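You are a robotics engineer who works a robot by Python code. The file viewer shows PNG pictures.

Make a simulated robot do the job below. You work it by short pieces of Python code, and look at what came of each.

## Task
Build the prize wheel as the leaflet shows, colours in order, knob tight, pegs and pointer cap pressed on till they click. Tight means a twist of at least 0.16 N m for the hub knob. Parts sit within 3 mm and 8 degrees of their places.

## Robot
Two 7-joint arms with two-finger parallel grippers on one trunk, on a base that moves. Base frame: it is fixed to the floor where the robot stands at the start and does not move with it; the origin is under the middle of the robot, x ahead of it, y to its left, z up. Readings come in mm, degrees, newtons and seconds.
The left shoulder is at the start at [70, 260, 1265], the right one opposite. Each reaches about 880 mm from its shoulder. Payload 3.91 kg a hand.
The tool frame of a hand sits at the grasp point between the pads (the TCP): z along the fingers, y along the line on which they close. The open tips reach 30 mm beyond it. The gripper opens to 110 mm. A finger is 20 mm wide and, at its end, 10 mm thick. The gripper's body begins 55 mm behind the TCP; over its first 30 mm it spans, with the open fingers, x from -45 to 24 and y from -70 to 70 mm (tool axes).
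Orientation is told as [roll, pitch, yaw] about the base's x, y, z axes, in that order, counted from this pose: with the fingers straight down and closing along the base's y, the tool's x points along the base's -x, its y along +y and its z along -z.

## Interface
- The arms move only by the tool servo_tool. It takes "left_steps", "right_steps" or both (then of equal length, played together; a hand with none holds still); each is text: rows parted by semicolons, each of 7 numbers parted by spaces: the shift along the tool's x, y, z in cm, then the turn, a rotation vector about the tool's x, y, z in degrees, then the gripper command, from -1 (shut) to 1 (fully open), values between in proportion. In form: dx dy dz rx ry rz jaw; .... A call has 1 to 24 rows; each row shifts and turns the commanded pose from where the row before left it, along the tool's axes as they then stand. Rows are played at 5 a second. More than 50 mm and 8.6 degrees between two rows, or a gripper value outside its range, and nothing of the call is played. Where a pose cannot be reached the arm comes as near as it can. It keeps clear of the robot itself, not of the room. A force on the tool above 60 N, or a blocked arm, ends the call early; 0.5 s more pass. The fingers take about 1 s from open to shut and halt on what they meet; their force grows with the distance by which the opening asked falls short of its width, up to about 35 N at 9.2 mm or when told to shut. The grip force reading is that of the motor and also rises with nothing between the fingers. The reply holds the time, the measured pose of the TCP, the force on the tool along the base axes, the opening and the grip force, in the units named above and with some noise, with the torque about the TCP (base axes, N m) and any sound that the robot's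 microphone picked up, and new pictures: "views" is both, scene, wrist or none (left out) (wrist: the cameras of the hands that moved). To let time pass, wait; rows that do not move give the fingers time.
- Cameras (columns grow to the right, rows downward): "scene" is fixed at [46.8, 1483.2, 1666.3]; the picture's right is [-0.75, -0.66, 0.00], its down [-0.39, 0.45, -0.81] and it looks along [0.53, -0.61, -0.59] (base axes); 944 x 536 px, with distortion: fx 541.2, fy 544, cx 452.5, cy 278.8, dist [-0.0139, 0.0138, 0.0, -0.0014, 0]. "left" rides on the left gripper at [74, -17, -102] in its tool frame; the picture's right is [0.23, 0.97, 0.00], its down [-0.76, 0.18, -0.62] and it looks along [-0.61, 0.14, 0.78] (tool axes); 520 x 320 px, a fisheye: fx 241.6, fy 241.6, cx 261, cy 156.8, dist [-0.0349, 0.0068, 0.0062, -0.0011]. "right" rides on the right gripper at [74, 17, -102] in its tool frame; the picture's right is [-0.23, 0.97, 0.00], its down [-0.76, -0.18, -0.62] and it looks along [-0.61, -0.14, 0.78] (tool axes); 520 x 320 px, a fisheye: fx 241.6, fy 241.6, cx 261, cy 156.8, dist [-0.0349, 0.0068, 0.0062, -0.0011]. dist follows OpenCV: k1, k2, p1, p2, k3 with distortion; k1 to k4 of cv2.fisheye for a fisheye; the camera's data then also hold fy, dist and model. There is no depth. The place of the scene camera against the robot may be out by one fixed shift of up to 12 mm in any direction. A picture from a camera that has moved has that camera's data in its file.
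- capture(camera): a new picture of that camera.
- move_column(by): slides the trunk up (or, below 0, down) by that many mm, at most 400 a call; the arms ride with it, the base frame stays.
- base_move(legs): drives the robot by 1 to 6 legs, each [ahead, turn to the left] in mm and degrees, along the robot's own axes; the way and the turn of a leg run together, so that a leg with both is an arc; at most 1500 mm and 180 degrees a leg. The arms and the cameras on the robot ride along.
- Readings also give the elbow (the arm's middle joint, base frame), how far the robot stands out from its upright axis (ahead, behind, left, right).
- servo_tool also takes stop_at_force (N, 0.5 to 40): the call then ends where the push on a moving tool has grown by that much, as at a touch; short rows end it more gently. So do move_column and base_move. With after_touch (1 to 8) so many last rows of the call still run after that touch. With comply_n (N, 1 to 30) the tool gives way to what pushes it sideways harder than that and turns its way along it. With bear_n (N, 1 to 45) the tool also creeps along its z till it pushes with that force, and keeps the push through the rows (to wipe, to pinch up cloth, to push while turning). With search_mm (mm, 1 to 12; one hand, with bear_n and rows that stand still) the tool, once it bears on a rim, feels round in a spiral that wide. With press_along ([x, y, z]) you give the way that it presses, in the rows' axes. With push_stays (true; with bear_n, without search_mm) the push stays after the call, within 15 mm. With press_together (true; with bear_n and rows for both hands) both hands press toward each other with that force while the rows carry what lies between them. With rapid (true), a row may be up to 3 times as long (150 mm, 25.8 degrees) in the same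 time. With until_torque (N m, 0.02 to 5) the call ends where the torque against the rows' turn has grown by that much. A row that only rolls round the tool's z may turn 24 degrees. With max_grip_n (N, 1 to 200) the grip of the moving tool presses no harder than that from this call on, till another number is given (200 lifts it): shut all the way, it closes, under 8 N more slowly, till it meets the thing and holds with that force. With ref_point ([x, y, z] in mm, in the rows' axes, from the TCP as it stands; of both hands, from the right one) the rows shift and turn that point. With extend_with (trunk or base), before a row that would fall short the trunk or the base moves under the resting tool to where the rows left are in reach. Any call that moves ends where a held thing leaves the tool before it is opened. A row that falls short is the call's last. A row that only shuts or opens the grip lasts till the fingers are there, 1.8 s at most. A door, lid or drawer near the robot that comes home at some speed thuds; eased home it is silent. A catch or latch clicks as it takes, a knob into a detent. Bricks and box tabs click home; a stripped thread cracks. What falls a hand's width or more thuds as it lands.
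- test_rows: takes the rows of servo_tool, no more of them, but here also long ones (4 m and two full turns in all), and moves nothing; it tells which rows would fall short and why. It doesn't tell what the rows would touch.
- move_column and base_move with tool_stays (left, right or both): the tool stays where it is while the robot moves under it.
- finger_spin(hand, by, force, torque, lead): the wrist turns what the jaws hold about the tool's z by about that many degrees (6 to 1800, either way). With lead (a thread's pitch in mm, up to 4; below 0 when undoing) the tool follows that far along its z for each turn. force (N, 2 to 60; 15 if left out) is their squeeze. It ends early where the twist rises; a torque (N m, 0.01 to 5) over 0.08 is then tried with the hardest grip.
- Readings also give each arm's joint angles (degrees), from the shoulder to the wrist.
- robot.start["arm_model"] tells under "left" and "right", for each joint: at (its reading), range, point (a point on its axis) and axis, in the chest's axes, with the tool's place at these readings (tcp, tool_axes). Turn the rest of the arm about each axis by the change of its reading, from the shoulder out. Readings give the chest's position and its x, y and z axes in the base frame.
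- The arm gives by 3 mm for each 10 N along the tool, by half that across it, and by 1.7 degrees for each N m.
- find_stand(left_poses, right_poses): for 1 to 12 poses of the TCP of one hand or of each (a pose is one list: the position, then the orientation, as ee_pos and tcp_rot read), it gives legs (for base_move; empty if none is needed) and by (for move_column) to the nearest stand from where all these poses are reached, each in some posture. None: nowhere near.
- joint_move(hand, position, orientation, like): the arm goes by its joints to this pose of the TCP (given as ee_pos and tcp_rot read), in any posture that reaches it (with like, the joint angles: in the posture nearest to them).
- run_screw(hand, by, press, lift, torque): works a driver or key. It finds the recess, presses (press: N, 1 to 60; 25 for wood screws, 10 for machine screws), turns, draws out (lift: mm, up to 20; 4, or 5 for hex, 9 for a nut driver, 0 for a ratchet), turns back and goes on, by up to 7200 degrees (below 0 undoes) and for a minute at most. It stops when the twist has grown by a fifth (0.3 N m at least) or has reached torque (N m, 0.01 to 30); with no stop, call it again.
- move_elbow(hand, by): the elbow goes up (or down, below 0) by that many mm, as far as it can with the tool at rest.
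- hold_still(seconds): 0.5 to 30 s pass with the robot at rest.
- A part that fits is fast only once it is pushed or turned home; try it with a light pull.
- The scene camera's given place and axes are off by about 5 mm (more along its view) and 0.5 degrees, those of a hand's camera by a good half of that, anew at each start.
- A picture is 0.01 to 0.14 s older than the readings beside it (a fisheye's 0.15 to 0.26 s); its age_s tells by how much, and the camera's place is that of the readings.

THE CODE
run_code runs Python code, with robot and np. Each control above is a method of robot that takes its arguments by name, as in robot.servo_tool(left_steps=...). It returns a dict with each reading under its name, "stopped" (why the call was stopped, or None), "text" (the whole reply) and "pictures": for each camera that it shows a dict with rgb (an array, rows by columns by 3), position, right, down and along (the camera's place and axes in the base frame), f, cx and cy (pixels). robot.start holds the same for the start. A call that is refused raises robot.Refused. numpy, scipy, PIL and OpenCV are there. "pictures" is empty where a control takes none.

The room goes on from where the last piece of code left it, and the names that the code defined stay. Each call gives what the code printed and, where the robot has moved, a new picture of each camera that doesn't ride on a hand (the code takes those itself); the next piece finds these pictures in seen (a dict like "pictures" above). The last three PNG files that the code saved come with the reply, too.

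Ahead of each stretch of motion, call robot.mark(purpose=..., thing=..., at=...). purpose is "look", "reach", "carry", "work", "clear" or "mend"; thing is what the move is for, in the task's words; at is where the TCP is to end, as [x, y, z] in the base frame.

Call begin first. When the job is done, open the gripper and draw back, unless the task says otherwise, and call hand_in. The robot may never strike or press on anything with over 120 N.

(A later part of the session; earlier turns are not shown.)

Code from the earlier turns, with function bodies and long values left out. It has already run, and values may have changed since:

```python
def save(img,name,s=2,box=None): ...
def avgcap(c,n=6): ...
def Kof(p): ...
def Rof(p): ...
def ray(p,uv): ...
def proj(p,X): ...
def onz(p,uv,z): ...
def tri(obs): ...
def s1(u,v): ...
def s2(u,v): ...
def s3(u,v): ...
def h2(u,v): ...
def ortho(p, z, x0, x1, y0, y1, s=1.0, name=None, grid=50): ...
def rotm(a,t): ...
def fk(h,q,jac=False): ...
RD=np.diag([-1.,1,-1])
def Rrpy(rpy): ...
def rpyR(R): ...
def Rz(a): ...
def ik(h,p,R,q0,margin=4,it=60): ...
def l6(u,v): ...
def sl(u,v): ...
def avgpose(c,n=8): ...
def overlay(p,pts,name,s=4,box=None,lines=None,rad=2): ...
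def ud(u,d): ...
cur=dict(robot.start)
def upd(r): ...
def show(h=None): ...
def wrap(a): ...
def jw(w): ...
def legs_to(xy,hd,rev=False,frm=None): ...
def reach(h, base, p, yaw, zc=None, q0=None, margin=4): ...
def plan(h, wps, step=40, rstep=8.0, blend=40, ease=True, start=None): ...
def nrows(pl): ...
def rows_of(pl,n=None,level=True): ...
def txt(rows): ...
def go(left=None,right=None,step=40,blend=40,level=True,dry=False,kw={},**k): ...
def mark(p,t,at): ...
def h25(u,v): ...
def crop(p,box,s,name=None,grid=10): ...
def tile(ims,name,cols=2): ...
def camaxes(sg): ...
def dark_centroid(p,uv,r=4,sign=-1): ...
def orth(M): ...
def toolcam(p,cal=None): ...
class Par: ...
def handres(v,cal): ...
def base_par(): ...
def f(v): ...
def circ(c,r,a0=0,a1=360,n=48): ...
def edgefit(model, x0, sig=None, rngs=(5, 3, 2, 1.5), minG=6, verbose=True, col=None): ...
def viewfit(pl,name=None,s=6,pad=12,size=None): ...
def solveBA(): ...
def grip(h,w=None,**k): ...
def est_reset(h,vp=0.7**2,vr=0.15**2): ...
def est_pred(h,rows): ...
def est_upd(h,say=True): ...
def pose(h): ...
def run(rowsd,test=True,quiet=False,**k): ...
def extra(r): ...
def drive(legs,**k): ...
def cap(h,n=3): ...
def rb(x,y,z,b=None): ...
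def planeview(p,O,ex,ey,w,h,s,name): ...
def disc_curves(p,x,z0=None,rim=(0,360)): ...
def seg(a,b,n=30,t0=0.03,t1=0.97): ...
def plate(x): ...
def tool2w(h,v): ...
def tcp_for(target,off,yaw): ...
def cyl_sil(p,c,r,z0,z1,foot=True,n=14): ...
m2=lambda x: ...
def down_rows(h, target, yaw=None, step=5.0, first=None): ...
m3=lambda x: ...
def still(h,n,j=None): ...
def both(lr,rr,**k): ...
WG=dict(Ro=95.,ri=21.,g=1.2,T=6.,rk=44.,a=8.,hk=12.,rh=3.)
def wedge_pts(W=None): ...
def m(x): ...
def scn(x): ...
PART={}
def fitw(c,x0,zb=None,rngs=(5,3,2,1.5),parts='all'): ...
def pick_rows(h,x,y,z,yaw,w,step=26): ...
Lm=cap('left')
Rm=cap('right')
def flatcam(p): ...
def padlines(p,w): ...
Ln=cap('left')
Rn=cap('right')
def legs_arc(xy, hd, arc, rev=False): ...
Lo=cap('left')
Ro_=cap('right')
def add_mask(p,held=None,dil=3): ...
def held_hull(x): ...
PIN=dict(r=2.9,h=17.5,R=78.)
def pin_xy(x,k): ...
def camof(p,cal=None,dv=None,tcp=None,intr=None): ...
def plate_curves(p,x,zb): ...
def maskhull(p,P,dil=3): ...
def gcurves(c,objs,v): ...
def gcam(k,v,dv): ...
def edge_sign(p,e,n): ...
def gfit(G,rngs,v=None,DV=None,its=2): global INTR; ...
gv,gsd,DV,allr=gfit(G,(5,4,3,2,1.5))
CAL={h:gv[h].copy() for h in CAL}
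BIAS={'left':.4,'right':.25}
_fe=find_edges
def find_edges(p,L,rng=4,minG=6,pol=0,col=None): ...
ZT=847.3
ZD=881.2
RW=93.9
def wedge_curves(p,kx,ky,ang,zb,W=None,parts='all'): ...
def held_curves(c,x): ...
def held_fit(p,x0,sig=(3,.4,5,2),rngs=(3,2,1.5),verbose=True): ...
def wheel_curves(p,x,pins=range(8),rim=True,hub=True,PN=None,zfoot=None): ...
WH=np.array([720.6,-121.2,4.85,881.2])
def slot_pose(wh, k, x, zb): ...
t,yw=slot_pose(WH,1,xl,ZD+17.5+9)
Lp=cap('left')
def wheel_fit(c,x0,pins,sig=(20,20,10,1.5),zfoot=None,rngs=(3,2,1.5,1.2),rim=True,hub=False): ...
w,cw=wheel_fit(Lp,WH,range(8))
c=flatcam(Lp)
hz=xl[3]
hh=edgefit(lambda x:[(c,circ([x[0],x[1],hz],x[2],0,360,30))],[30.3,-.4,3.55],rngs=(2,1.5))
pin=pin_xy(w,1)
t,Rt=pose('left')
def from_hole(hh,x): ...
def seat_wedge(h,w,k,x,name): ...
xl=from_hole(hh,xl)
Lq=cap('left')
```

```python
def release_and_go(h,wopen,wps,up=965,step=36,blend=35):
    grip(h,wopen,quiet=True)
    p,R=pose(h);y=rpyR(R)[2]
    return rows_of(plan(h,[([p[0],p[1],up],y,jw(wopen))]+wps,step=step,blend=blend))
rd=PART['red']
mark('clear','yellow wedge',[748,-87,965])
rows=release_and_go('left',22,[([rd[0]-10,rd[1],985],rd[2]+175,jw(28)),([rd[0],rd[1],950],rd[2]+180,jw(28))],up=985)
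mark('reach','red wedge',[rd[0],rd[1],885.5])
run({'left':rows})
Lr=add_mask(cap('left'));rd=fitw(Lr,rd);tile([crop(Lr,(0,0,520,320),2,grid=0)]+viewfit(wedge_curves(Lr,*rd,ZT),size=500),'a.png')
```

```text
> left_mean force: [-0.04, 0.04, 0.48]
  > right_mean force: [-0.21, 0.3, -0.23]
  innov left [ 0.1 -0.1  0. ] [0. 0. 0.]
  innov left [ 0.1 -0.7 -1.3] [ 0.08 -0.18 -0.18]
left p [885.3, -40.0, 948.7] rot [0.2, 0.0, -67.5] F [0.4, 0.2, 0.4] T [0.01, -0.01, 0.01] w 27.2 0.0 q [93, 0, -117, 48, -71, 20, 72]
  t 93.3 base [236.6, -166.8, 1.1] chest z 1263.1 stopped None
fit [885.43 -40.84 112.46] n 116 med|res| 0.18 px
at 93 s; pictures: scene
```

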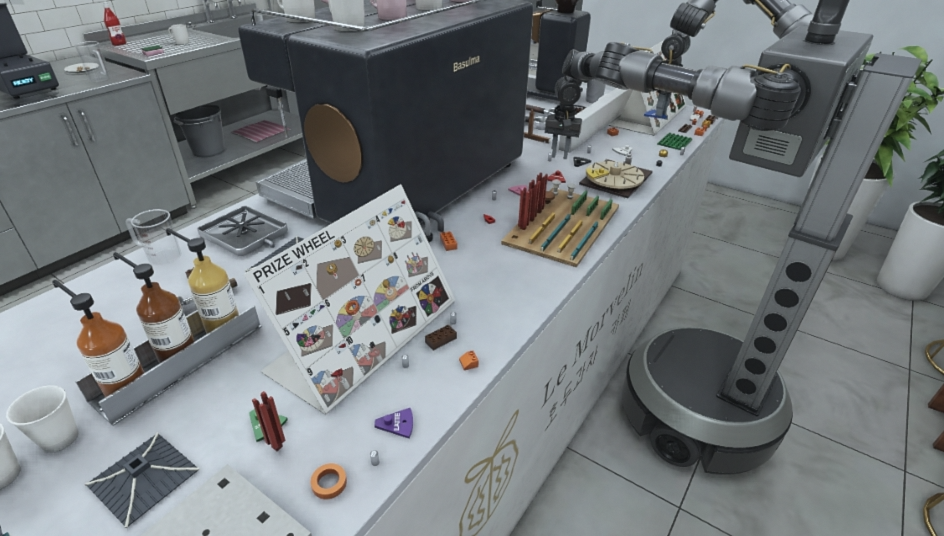

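View /workdir/runs/start0/a.png

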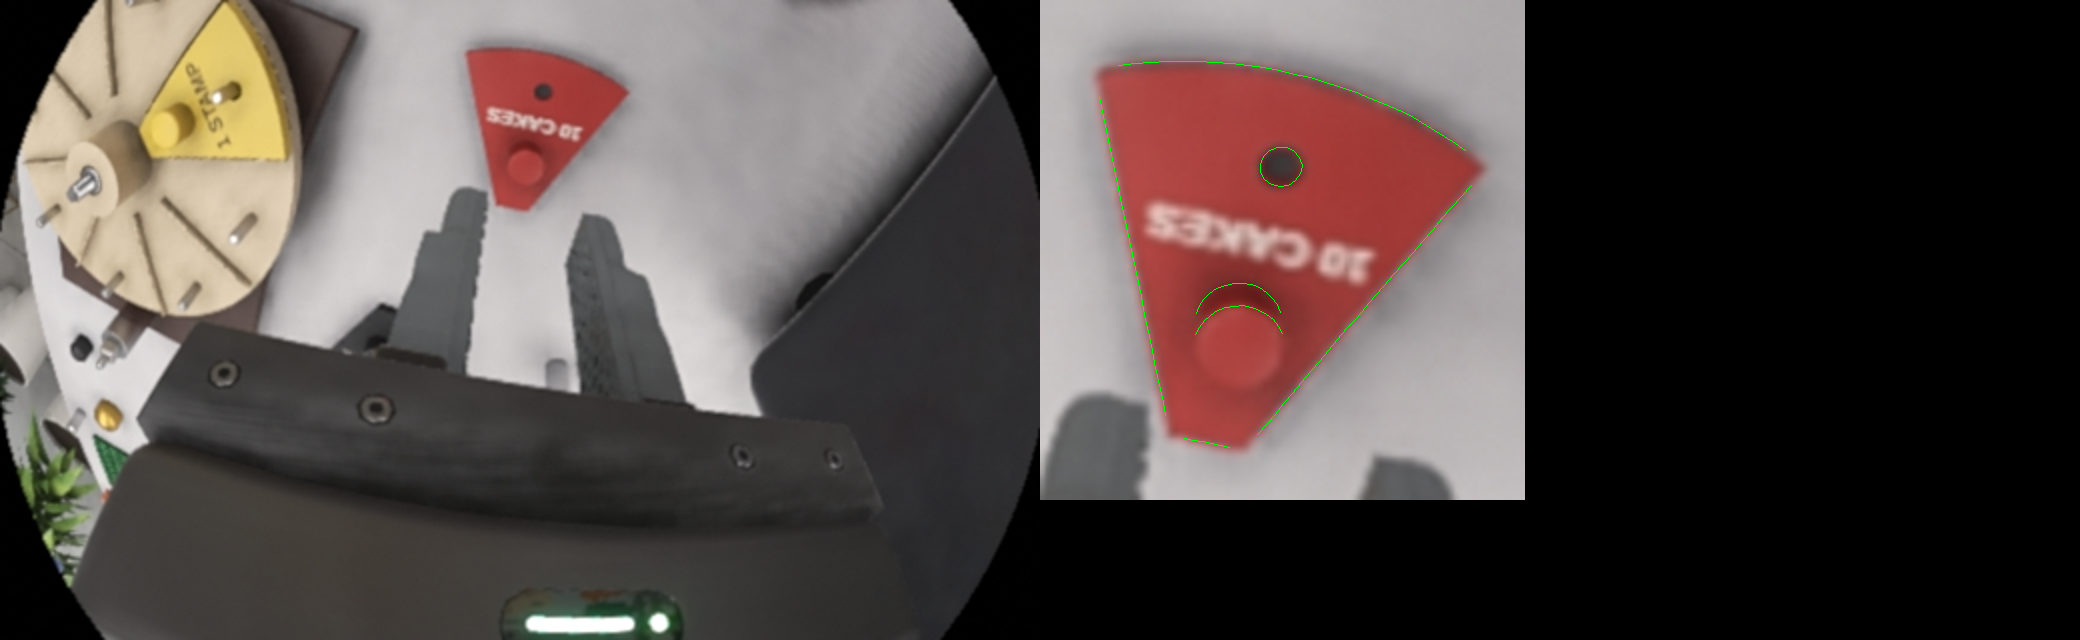

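```python
def pick(h,x,y,z,yaw,w,name,step=26):
    mark('reach',name,[x,y,z])
    run({h:rows_of(plan(h,[([x,y,z],yaw,jw(w))],step=step))},quiet=True)
    print('  before closing F',cur[h+'_contact_force'],'p',cur[h+'_ee_pos'])
    if cur[h+'_contact_force'][2]>5: print('CONTACT');return False
    grip(h);return True
pick('left',rd[0],rd[1],886.3,rd[2]+180,26,'red wedge')
Ls=cap('left');xl,cl=held_fit(Ls,[0,0,0,-33]);viewfit(cl,'a.png',size=500)
```

```text
innov left [-0.4 -0.1  0.1] [ 0.04 -0.09  0.04]
  before closing F [-0.3, -1.0, 0.2] p [885.0, -40.9, 886.4]
  > left_mean force: [0.0, -0.05, 0.18]
  > right_mean force: [-0.16, -0.38, -0.56]
  innov left [-0.1  0.2  0.2] [ 0.03 -0.06  0.03]
left p [885.2, -40.7, 886.5] rot [0.1, 0.0, -67.5] F [-0.9, -0.6, 0.7] T [-0.04, 0.01, -0.03] w 14.2 35.2 q [87, -3, -120, 40, -67, 20, 70]
  t 95.6 base [236.6, -166.8, 1.1] chest z 1263.1 stopped None
fit [  1.05  -0.08  -0.08 -32.19] n 71 med|res| 0.09 px
at 96 s; pictures: scene, a.png
```

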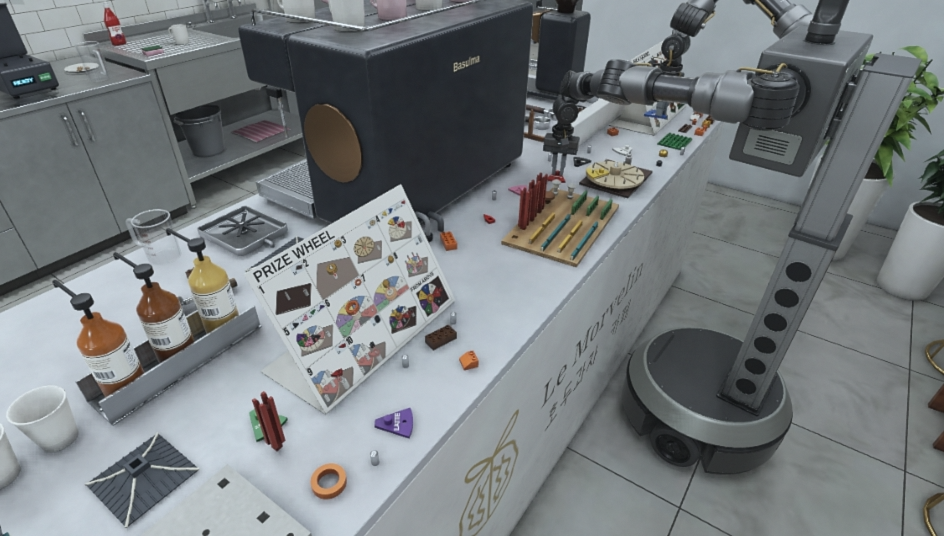

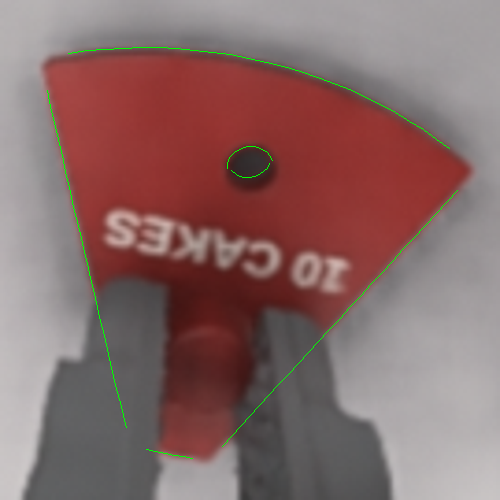

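```python
WH=np.array([719.3,-121.8,5.0,881.7])
xr,cr=held_fit(Ro_,[2,0,1,-32.3])
p,_=pose('left')
lr=rows_of(plan('left',[([p[0],p[1],990],-68,-1),([830,30,1050],-110,-1),([720,150,1055],160,-1)],blend=45))
t,yw=slot_pose(WH,0,xr,WH[3]+17.5+9)
rr=still('right',8)+rows_of(plan('right',[([t[0]-5,t[1]-25,1020],yw-2,-1),(t,yw,-1)],step=32,blend=50))
mark('carry','blue wedge',slot_pose(WH,0,xr,WH[3])[0])
both(lr,rr)
def align(h,x,w0,zfoot,name='a.png',skip=()):
    P=cap(h);add_mask(P,held_hull(x))
    w,cw=wheel_fit(P,w0,[k for k in range(8) if k not in skip],zfoot=zfoot,rngs=(5,3,2,1.5,1.2))
    x2,cl=held_fit(P,x,sig=(.7,.4,.7,.3),rngs=(2,1.5))
    c=flatcam(P);c.pop('mask');a=np.radians(x[2]);hz=x[3]
    h0=np.array([x[0]+30.1*np.cos(a),x[1]+30.1*np.sin(a)]);v=c['position'][:2]-h0;b=np.degrees(np.arctan2(v[1],v[0]))
    hh=edgefit(lambda y:[(c,circ([y[0],y[1],hz],y[2],0,360,30))],[*h0,3.65],sig=[2,2,.2],rngs=(2,1.5))
    print('hole by outline',h0,'by hole',hh)
    t,Rt=pose(h);hw=t+Rt@np.array([hh[0],-hh[1],-hz]);k=int(np.argmin([np.linalg.norm(pin_xy(w,k)-hw[:2]) for k in range(8)]));pin=pin_xy(w,k)
    print('hole world',hw,'pin',k,pin)
    u,v_=proj(P,hw)[0].round().astype(int)
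    tile(viewfit(cw,size=750)+[overlay(P,None,None,14,(u-22,v_-22,u+22,v_+22),[circ([*pin,w[3]+17.5],3),circ(hw,hh[2])])],name)
    return P,w,from_hole(hh,x)
ZF=np.zeros(8);ZF[1]=6.3
Rp,w,xr2=align('right',xr,WH,ZF)
```

```text
fit [  2.46   0.17   1.22 -32.24] n 75 med|res| 0.13 px
  innov left [ 1.6 -1.6  0.7] [ 0.19 -0.07  0.2 ]
  innov right [-0.4  1.4  2.2] [ 0.3   0.02 -0.28]
left p [721.6, 148.4, 1055.7] rot [-0.2, 0.0, 160.2] F [0.1, 0.1, -0.3] T [-0.01, 0.0, 0.01] w 14.2 35.0 q [120, 39, -126, 113, -67, 15, -41]
right p [763.2, -116.6, 948.9] rot [-0.3, 0.0, -176.5] F [0.7, 0.0, 0.3] T [-0.01, 0.02, 0.01] w 14.4 34.7 q [102, -12, -124, 76, -57, 19, -2]
  t 100.1 base [236.6, -166.8, 1.1] chest z 1262.4 stopped None
fit [ 718.2  -122.84    4.56  881.11] n 123 med|res| 0.16 px
fit [  2.28   0.28   1.07 -32.34] n 74 med|res| 0.16 px
fit [32.52  0.89  3.87] n 30 med|res| 0.10 px
hole by outline [32.55  0.81] by hole [32.52  0.89  3.87]
hole world [ 795.86 -114.59  915.13] pin 0 [ 794.95 -116.71]
at 100 s; pictures: scene, a.png
```

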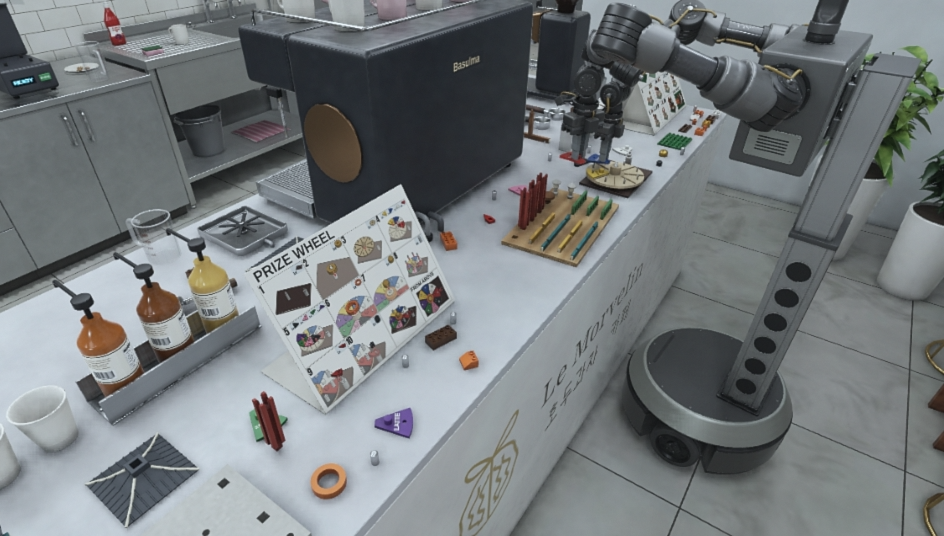

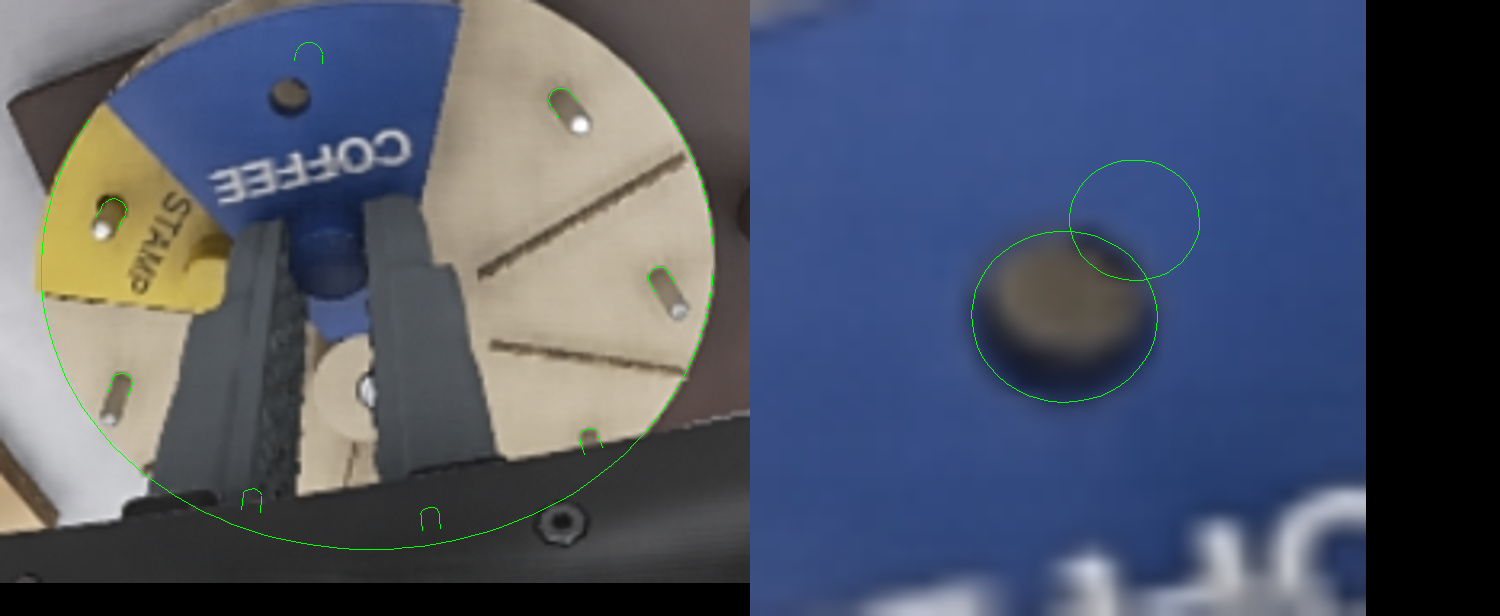

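```python
def wheel_curves(p,x,pins=range(8),rim=True,hub=False,PN=None,zfoot=None):
    PN=PN or PIN;out=[];zf=np.zeros(8) if zfoot is None else zfoot
    v=p['position'][:2]-np.array(x[:2]);a=np.degrees(np.arctan2(v[1],v[0]));D=np.linalg.norm(v)
    for k in range(8):
        an=x[2]+45*k;e=np.array([np.cos(np.radians(an)),np.sin(np.radians(an))]);out_=v@e-RW;hgt=p['position'][2]-x[3]
        if rim and out_<(-0.15*hgt if zf[k]==0 else -0.3*hgt):
            out.append((p,circ([x[0],x[1],x[3]+zf[k]],RW if zf[k]==0 else WG['Ro'],an-19,an+19,14)))
        if k in pins:
            c=np.array(x[:2])+PN['R']*e
            if zf[k]==0: out+=cyl_sil(p,c,PN['r'],x[3],x[3]+8,True,7)
            else:
                w_=p['position'][:2]-c;b=np.degrees(np.arctan2(w_[1],w_[0]))
                out+=cyl_sil(p,c,PN['r'],x[3]+10,x[3]+15,False,5)+[(p,circ([*c,x[3]+6.3],3.6,b-70,b+70,7))]
    if hub: out.append((p,circ([x[0],x[1],x[3]+26.1],17.95,a-70,a+70,20)))
    return out
def wheel_fit(c,x0,pins,sig=(20,20,10,1.5),zfoot=None,rngs=(3,2,1.5,1.2),rim=True,hub=False):
    # the choice of visible curves is frozen by rounding through the start value
    x=np.array(x0,float)
    for rg in rngs:
        n0=[len(L) for _,L in wheel_curves(c,x,pins,rim,hub,zfoot=zfoot)];xs=x.copy();base=wheel_curves(c,xs,pins,rim,hub,zfoot=zfoot)
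        def mv(y):
            Rm=Rz(y[2]-xs[2]);return [(c,(L-[xs[0],xs[1],xs[3]])@Rm.T+[y[0],y[1],y[3]]) for _,L in base]
        sg=np.array(sig,float);y0=x.copy();y0[3]=x0[3]
        x=edgefit(mv,y0,sig=sg,rngs=(rg,),minG=4,verbose=(rg==rngs[-1]))
    return x,wheel_curves(c,x,pins,rim,hub,zfoot=zfoot)
w2,cw=wheel_fit(Rp,w,range(8),zfoot=ZF);print(pin_xy(w,0),pin_xy(w2,0));viewfit(cw,'b.png',size=800)
seat_wedge('right',w2,0,xr2,'blue wedge')
Rq=cap('right');save(Rq['rgb'],'r.png',2.5)
```

```text
fit [ 718.18 -122.85    4.57  881.05] n 109 med|res| 0.15 px
[ 794.95 -116.71] [ 794.94 -116.71]
  > stopped in row 9 (right hand): the force on the tool changed by as much as was asked; the commanded pose now lies on the row's line, as far along as the tool got
right p [764.2, -119.3, 920.3] rot [-0.1, 0.1, -176.6] F [-0.1, 0.4, 1.2] T [-0.01, 0.02, 0.0] w 14.4 35.2 q [97, -12, -122, 73, -59, 16, -6]
  t 102.6 base [236.6, -166.8, 1.1] chest z 1263.1 stopped stopped in row 9 (right hand): the force on the tool changed by as much as was asked; the commanded pose now lies on the row's line, as far along as the tool got
wedge underside 881.8 wheel top 881.0
at 103 s; pictures: scene, b.png, r.png
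```

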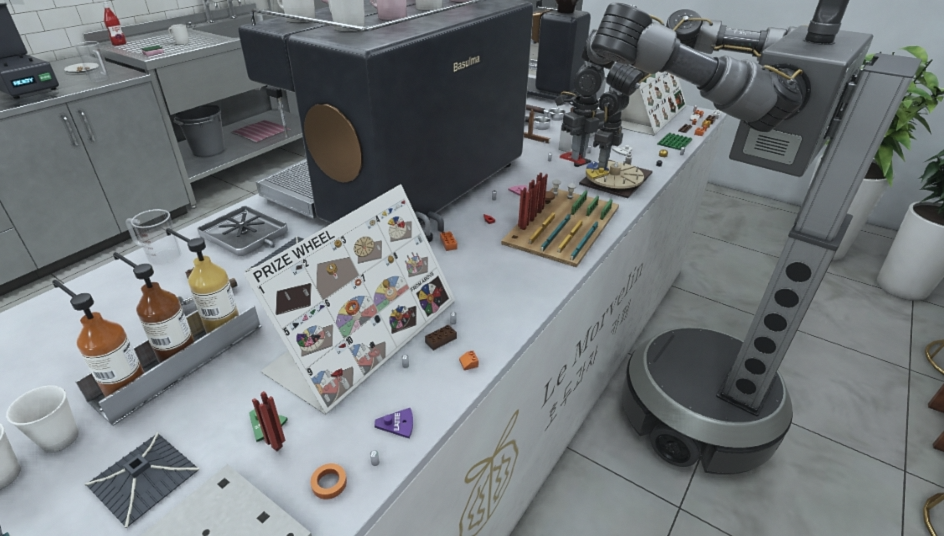

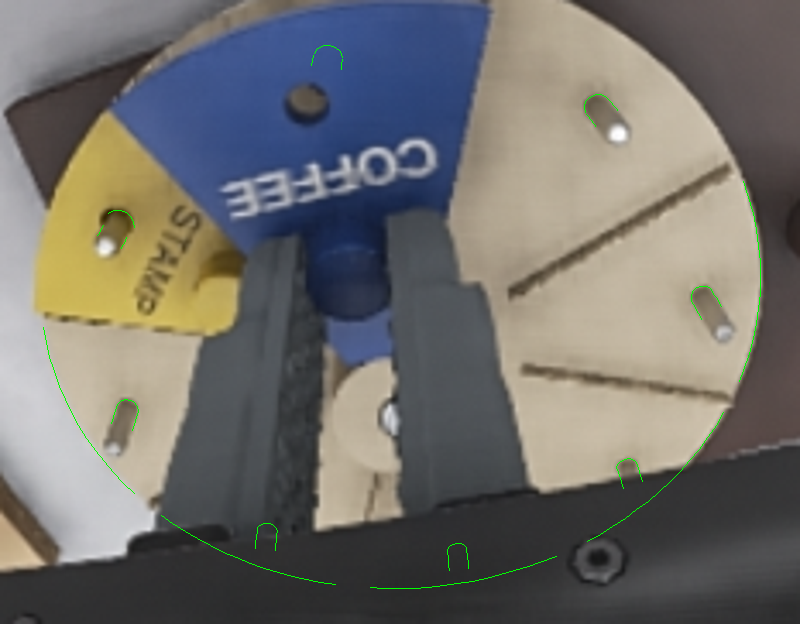

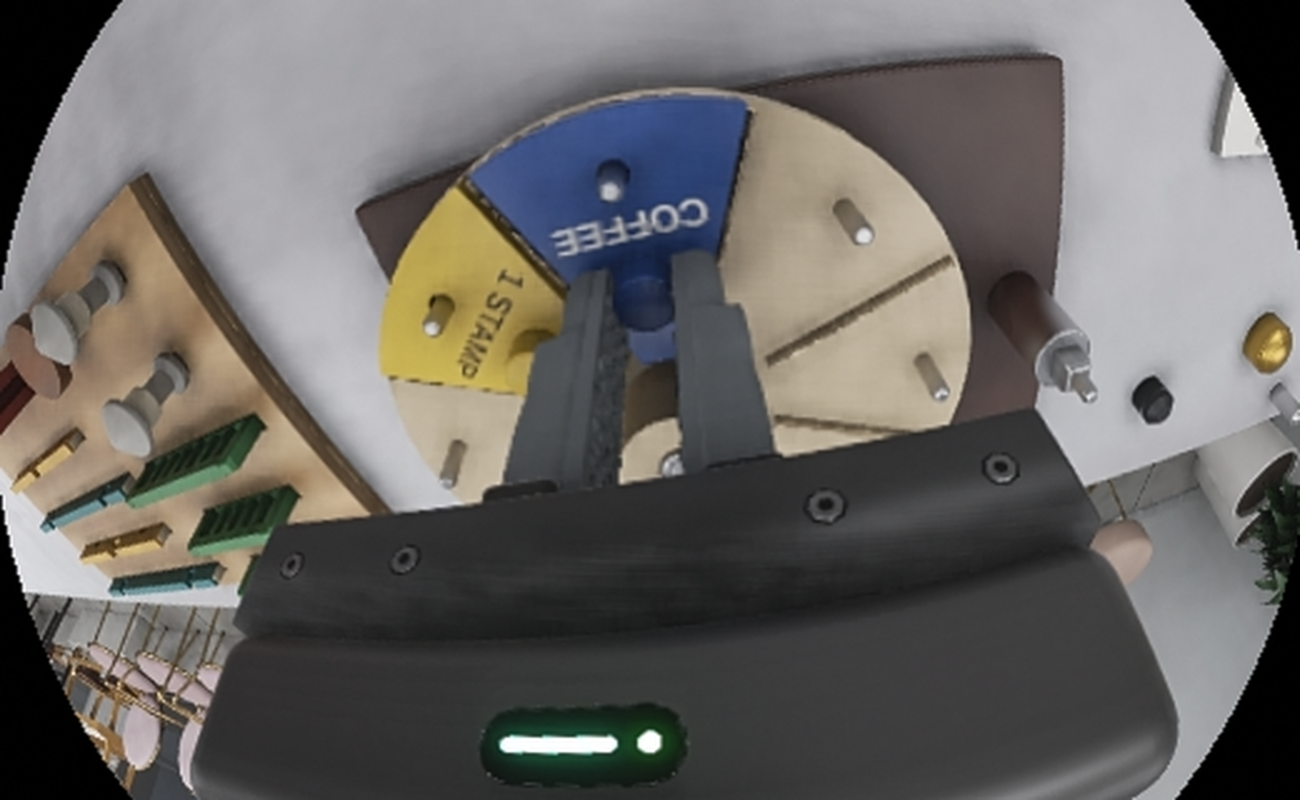

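```python
ZF[0]=6.3;WH=np.array([718.3,-122.8,4.7,881.6])
wt=PART['white']+[-1,-1,0]
mark('clear','blue wedge',[764,-119,985])
rows=release_and_go('right',22,[([wt[0]-3,wt[1]+25,985],wt[2]+172,jw(28)),([wt[0],wt[1],950],wt[2]+180,jw(28))],up=985)
mark('reach','white wedge',[wt[0],wt[1],886.3])
run({'right':rows})
Rr=add_mask(cap('right'));wt=fitw(Rr,wt);tile([crop(Rr,(0,0,520,320),1.4,grid=0)]+viewfit(wedge_curves(Rr,*wt,ZT),size=450),'a.png')
```

```text
> left_mean force: [0.12, -0.25, -0.02]
  > right_mean force: [-0.29, 0.05, 0.46]
  innov right [ 0.1 -0.2 -0.2] [0. 0. 0.]
  innov right [-2.3 -0.8 -0.2] [-0.07  0.12 -0.02]
right p [804.4, -398.7, 949.8] rot [-0.1, -0.1, -106.0] F [0.4, 0.2, -0.1] T [0.02, 0.03, -0.02] w 28.1 0.1 q [102, 25, -125, 91, -60, 11, -98]
  t 106.6 base [236.6, -166.8, 1.1] chest z 1264.9 stopped None
fit [ 808.26 -398.05   74.16] n 120 med|res| 0.24 px
at 107 s; pictures: scene, a.png
```

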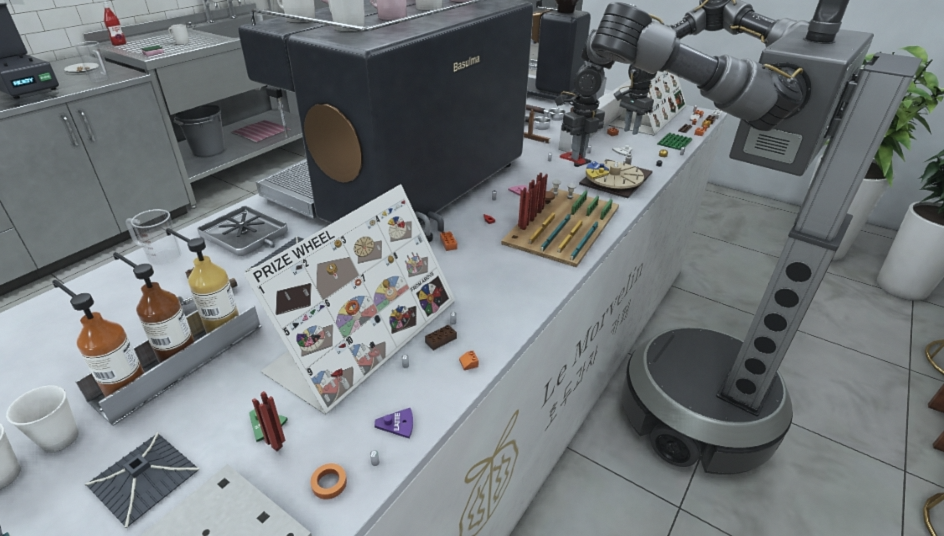

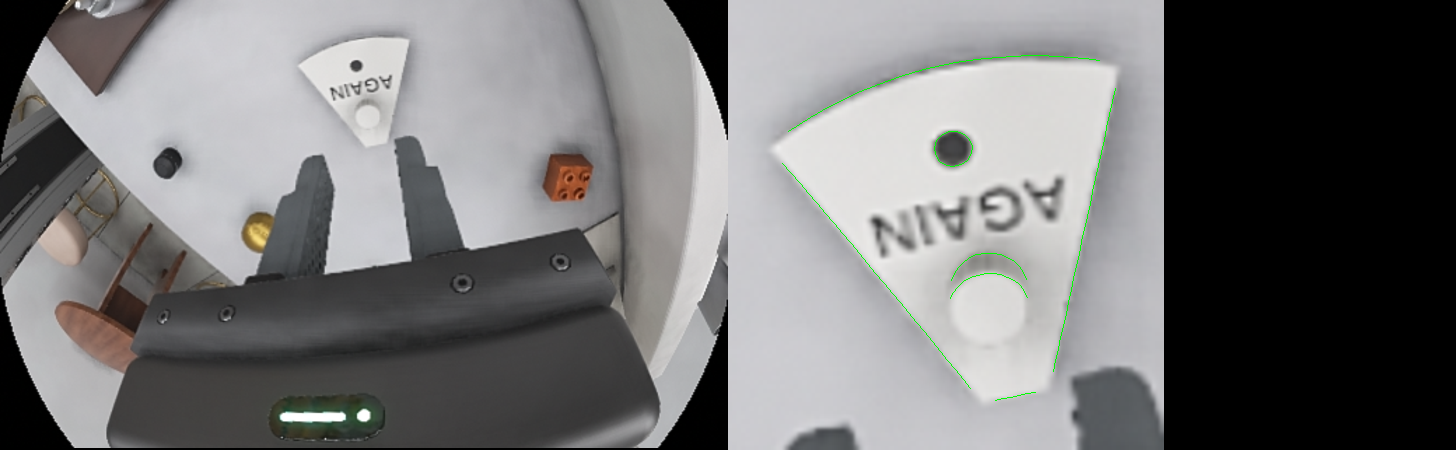

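```python
def carry_wedge(h,k,x,name,via=None,z=992,wrapturn=0):
    p,R=pose(h);y0=rpyR(R)[2];t,yw=slot_pose(WH,k,x,WH[3]+17.5+9);dy=wrap(yw-y0)+wrapturn
    mark('carry',name,slot_pose(WH,k,x,WH[3])[0])
    wps=[([p[0],p[1],z],y0+dy*0.08,-1)]+[(v,y0+dy*f_,-1) for v,f_ in(via or [([(p[0]+t[0])/2,(p[1]+t[1])/2,z+5],.5)])]+[([t[0],t[1],z],y0+dy*.97,-1),(t,yw,-1)]
    return rows_of(plan(h,wps,step=34,blend=40))
pick('right',wt[0],wt[1],886.3,wt[2]+180,26,'white wedge')
Rs=cap('right');xr,cr=held_fit(Rs,[0,0,0,-32.3],sig=(3,.4,5,.7))
run({'right':carry_wedge('right',7,xr,'white wedge')})
Rp,w,xr2=align('right',xr,WH,ZF)
```

```text
innov right [-1.8 -1.6  0.2] [ 0.19 -0.05 -0.16]
  before closing F [-0.4, -0.2, 2.3] p [806.5, -399.6, 886.5]
  > left_mean force: [-0.17, -0.05, -0.14]
  > right_mean force: [-0.12, -0.09, 1.38]
  innov right [-1.  -1.1  0.2] [ 0.06  0.09 -0.2 ]
right p [806.6, -399.7, 886.6] rot [-0.1, 0.1, -106.1] F [-0.3, -0.7, 0.8] T [-0.02, 0.01, 0.01] w 14.2 35.2 q [95, 23, -127, 85, -56, 8, -100]
  t 108.8 base [236.6, -166.8, 1.1] chest z 1264.9 stopped None
fit [ -2.33   0.67  -0.16 -34.18] n 64 med|res| 0.26 px
  innov right [ 0.4  1.6 -0.7] [-0.14 -0.01  0.24]
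right p [755.8, -153.5, 947.9] rot [0.1, 0.1, 140.1] F [0.0, -0.2, -0.7] T [-0.02, 0.0, 0.02] w 14.2 34.4 q [97, -4, -112, 81, -68, 10, 36]
  t 112.9 base [236.6, -166.8, 1.1] chest z 1261.8 stopped None
fit [ 719.34 -122.02    4.    882.53] n 103 med|res| 0.14 px
fit [ -0.69   0.34   0.21 -32.35] n 73 med|res| 0.15 px
fit [28.72  0.75  3.81] n 30 med|res| 0.14 px
hole by outline [27.77  0.59] by hole [28.72  0.75  3.81]
hole world [ 778.05 -172.42  914.15] pin 7 [ 777.45 -172.53]
at 113 s; pictures: scene, a.png
```

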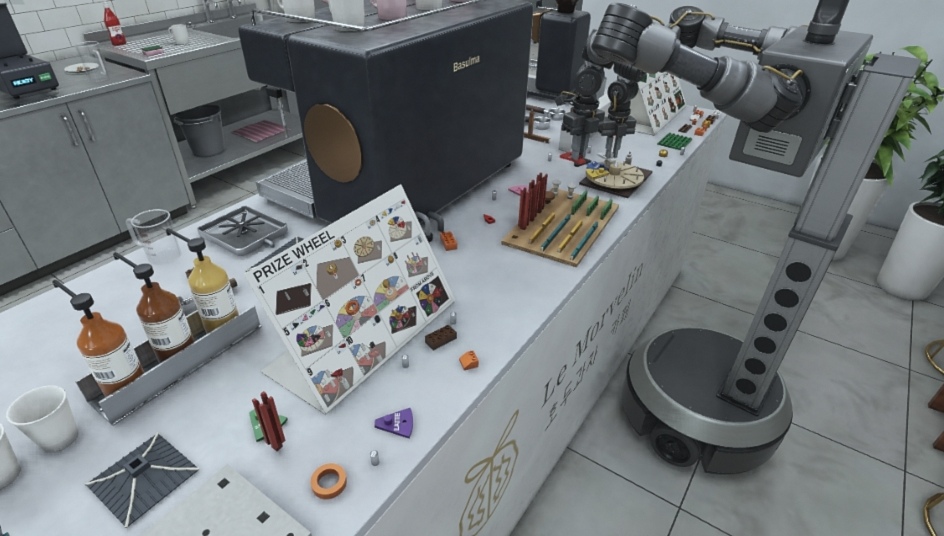

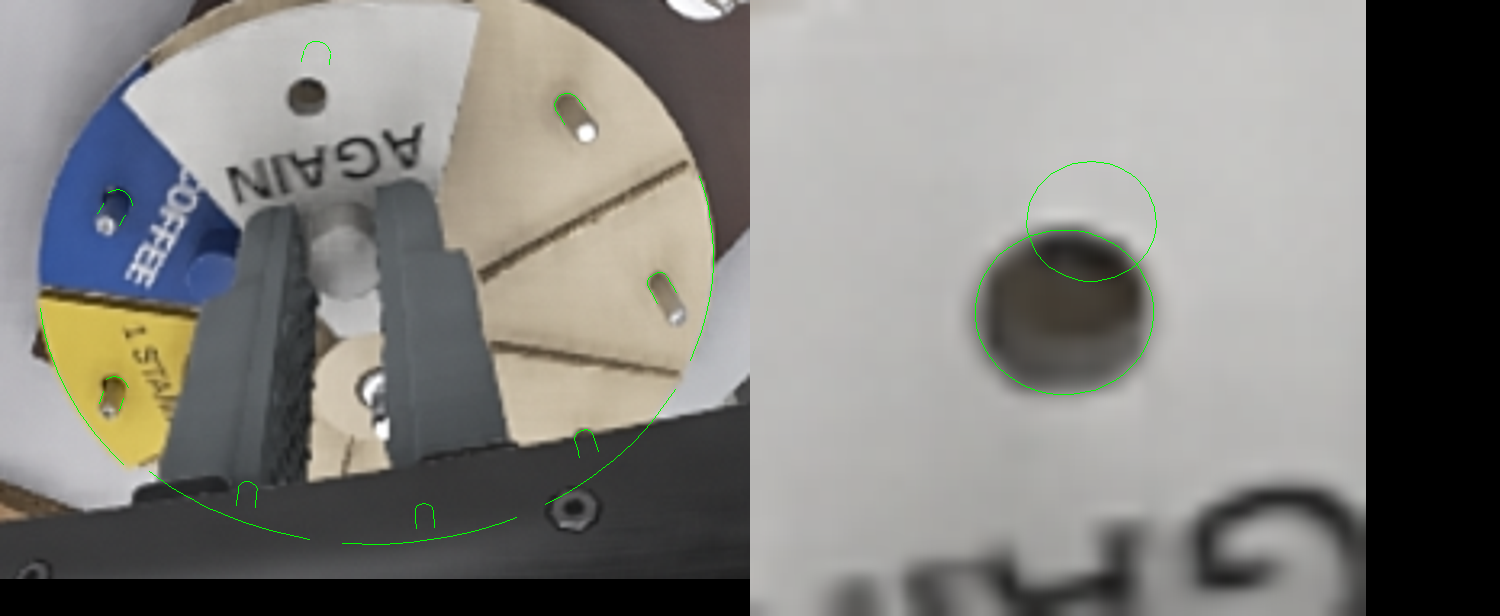

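```python
for P_,w_,ks_ in((Lp,np.array([717.74,-122.95,5,882.53]),(0,2,3,7)),(Rp,w,(6,5,0,1))):
    for k in ks_:
        c=pin_xy(w_,k);y=edgefit(lambda y:[(P_,circ([c[0]+y[2],c[1]+y[3],w_[3]+y[0]],y[1],0,360,20))],[17.5,2.3,0,0],sig=[5,1,.3,.3],rngs=(2,1.5,1))
crop(Rp,(125,50,215,190),8,'a.png');crop(Rp,(320,40,410,130),10,'b.png')
```

```text
fit [16.92  1.61  0.06  0.01] n 20 med|res| 0.15 px
fit [17.34  1.88 -0.03  0.1 ] n 20 med|res| 0.06 px
fit [17.58  2.54 -0.07  0.25] n 19 med|res| 0.09 px
fit [18.57  3.    0.84 -0.  ] n 16 med|res| 0.25 px
fit [17.61  1.8   0.01  0.04] n 20 med|res| 0.09 px
fit [16.29  1.33  0.03  0.13] n 20 med|res| 0.11 px
fit [17.99  2.25 -0.03  0.  ] n 20 med|res| 0.14 px
fit [18.43  1.15  0.03  0.01] n 20 med|res| 0.06 px
at 113 s; pictures: a.png, b.png
```

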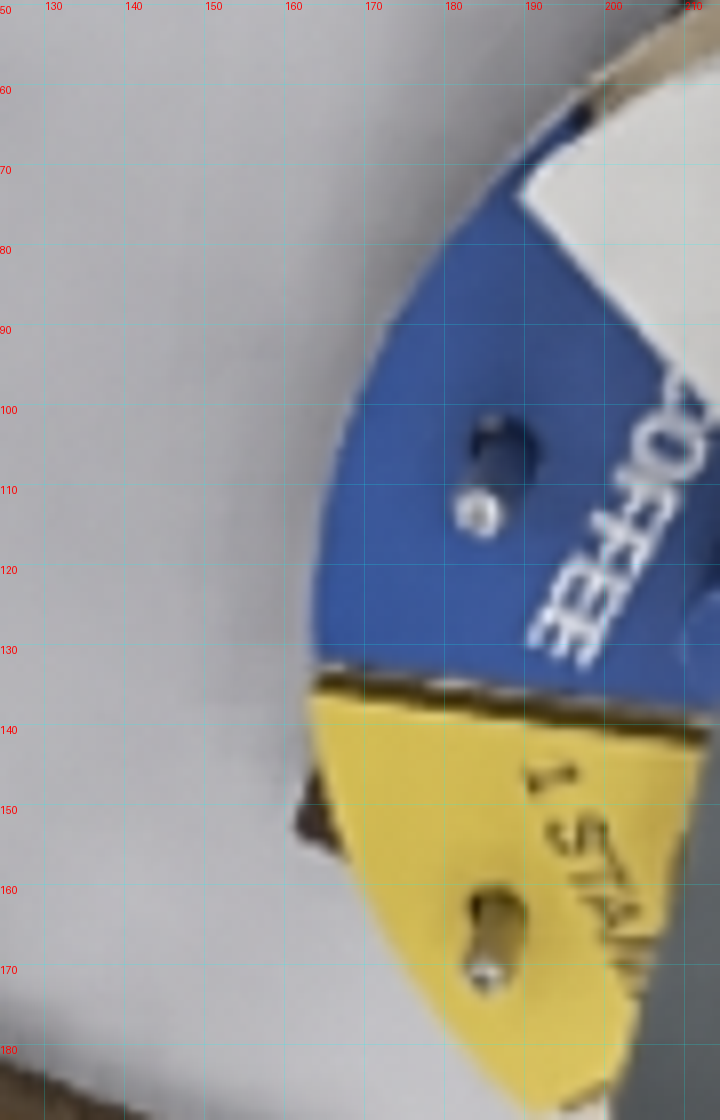

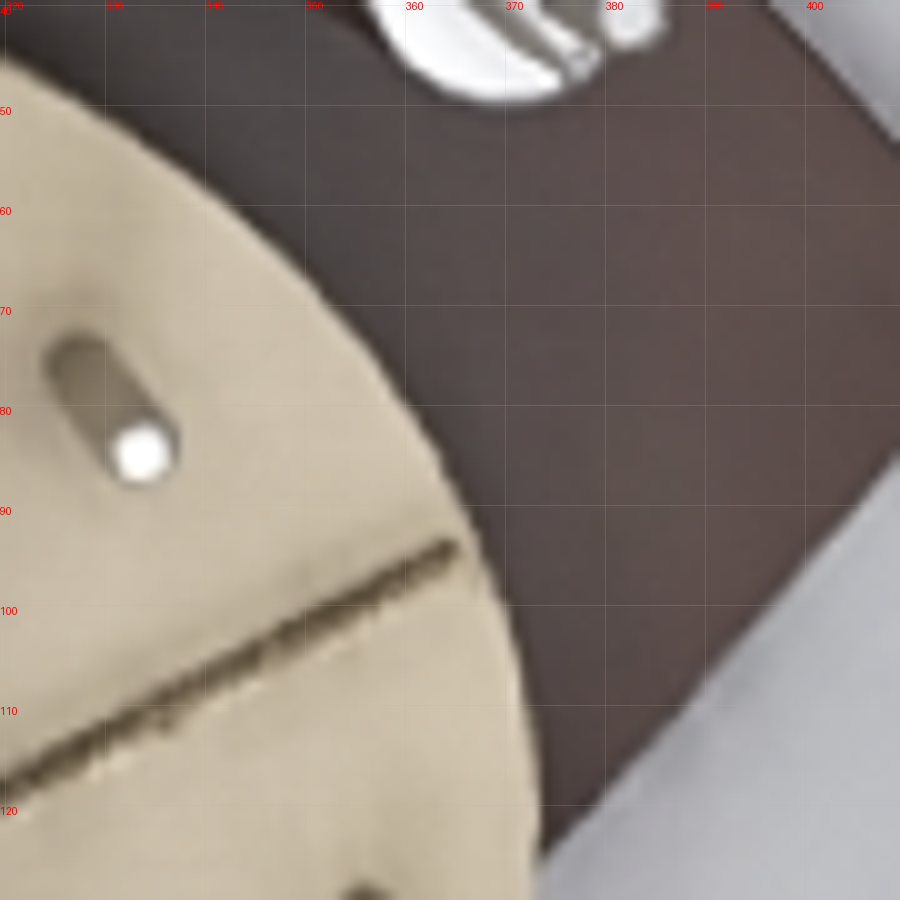

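```python
PIN['h']=17.6
def reray(p,x,z):
    # slide the held wedge along the camera's ray through its hole to the height z
    c=flatcam(p)['position'];a=np.radians(x[2]);hc=np.array([x[0]+30.1*np.cos(a),x[1]+30.1*np.sin(a),x[3]]);hc=c+(hc-c)*(z-c[2])/(hc[2]-c[2])
    return from_hole(hc,[0,0,x[2],z])
xr2[2]=0.1;xr2=reray(Rp,xr2,-32.5);print(xr2)
seat_wedge('right',w,7,xr2,'white wedge')
Rq=cap('right');save(Rq['rgb'],'r.png',2)
```

```text
[ -0.83   0.6    0.1  -32.5 ]
  > stopped in row 9 (right hand): the force on the tool changed by as much as was asked; the commanded pose now lies on the row's line, as far along as the tool got
right p [756.2, -153.3, 921.8] rot [0.1, 0.1, 138.7] F [0.2, -1.2, 0.1] T [-0.01, -0.02, 0.03] w 14.2 34.7 q [94, -4, -114, 79, -67, 8, 37]
  t 115.4 base [236.6, -166.8, 1.1] chest z 1261.8 stopped stopped in row 9 (right hand): the force on the tool changed by as much as was asked; the commanded pose now lies on the row's line, as far along as the tool got
wedge underside 883.0 wheel top 882.5
at 115 s; pictures: scene, r.png
```

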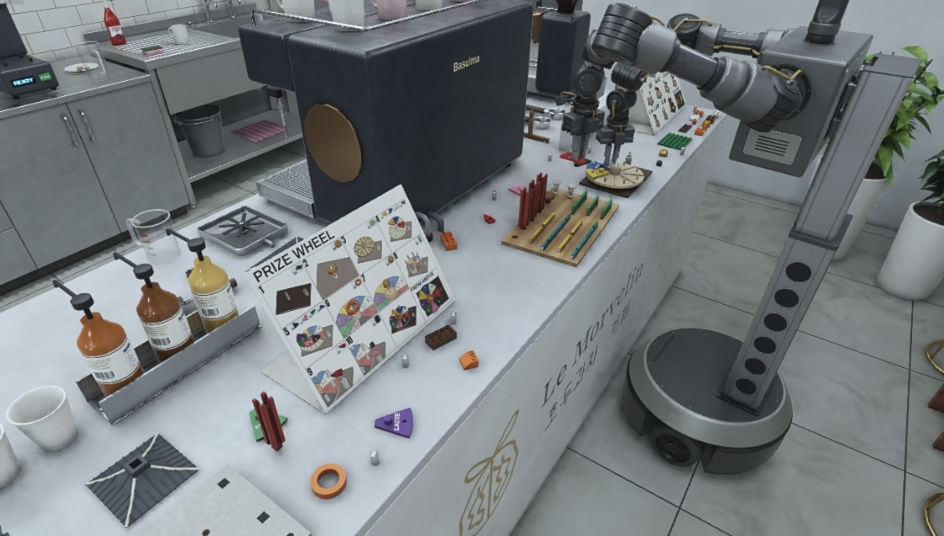

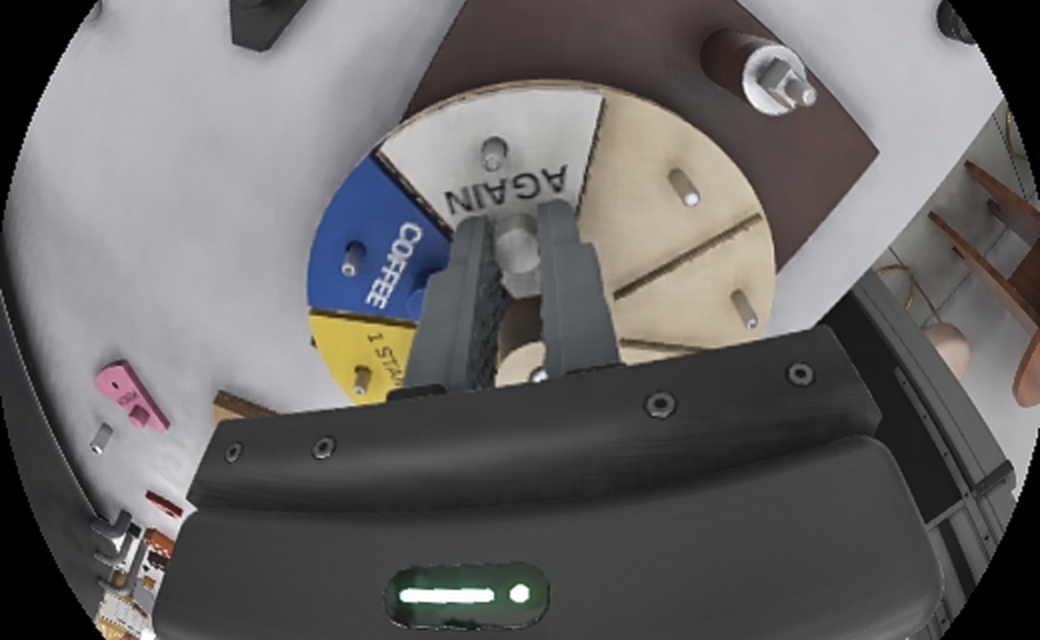

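```python
ZF[7]=6.3;WH=np.array([718.8,-122.4,4.2,882.0])
bk=PART['black']+[0,-1,0]
def trial(h,wps,step=40):
    rows=rows_of(plan(h,wps,step=step));print(len(rows),robot.test_rows(**{h+'_steps':txt(rows[:24])})['text'])
p,_=pose('right')
trial('right',[([p[0],p[1],975],138,None),([bk[0],bk[1],950],bk[2]+180,None),([bk[0],bk[1],886],bk[2]+180,None)])
print(reach('right',cur['robot x, y, heading'],[bk[0],bk[1],886],100,margin=1),reach('right',cur['robot x, y, heading'],[bk[0],bk[1],950],100,margin=1))
```

```text
8 every row is in reach
(True, 624, [646.0, -19.0, -376.0], 'j7=46', [84, -21, -139, 22, -62, 39, 145]) (True, 624, [646.0, -19.0, -312.0], 'j7=46', [93, -16, -129, 33, -68, 34, 145])
at 115 s; pictures: scene
```

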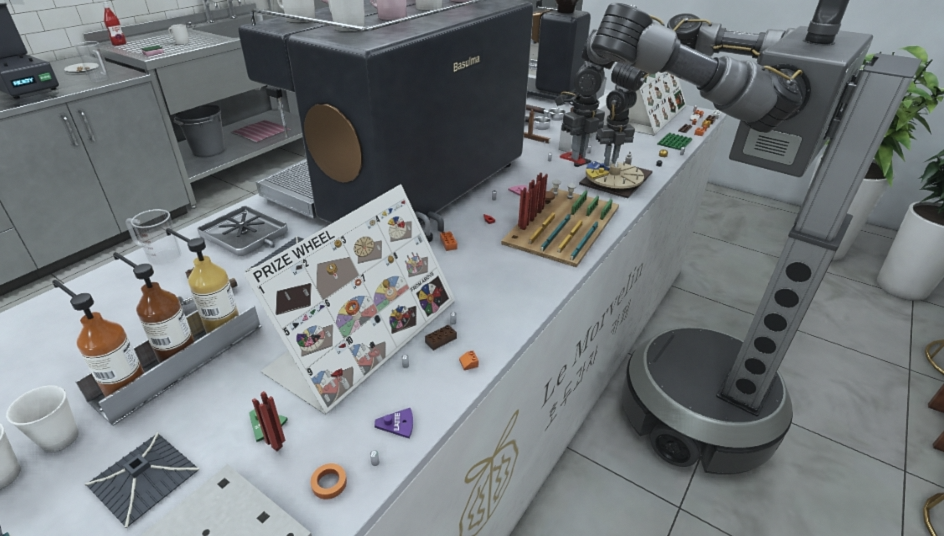

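```python
mark('clear','white wedge',[756,-153,970])
rows=release_and_go('right',22,[([bk[0]-20,bk[1]+3,972],bk[2]+184,jw(28)),([bk[0],bk[1],945],bk[2]+180,jw(28))],up=972,step=32)
mark('reach','black wedge',[bk[0],bk[1],886.5])
run({'right':rows})
Rr=add_mask(cap('right'));bk=fitw(Rr,bk);tile([crop(Rr,(0,0,520,320),1.4,grid=0)]+viewfit(wedge_curves(Rr,*bk,ZT),size=450),'a.png')
```

```text
> left_mean force: [-0.17, 0.11, -0.43]
  > right_mean force: [0.13, -0.08, 0.63]
  innov right [-0.5 -0.5 -0.2] [0. 0. 0.]
  innov right [-0.4 -1.  -0.8] [-0.21  0.06  0.35]
right p [882.1, -174.8, 944.2] rot [0.1, 0.2, 99.9] F [0.7, -0.4, 0.3] T [0.0, 0.03, -0.01] w 28.1 0.0 q [91, -18, -128, 29, -70, 34, 44]
  t 118.0 base [236.6, -166.8, 1.1] chest z 1259.7 stopped None
fit [ 883.05 -173.47  -80.7 ] n 106 med|res| 0.18 px
at 118 s; pictures: scene, a.png
```

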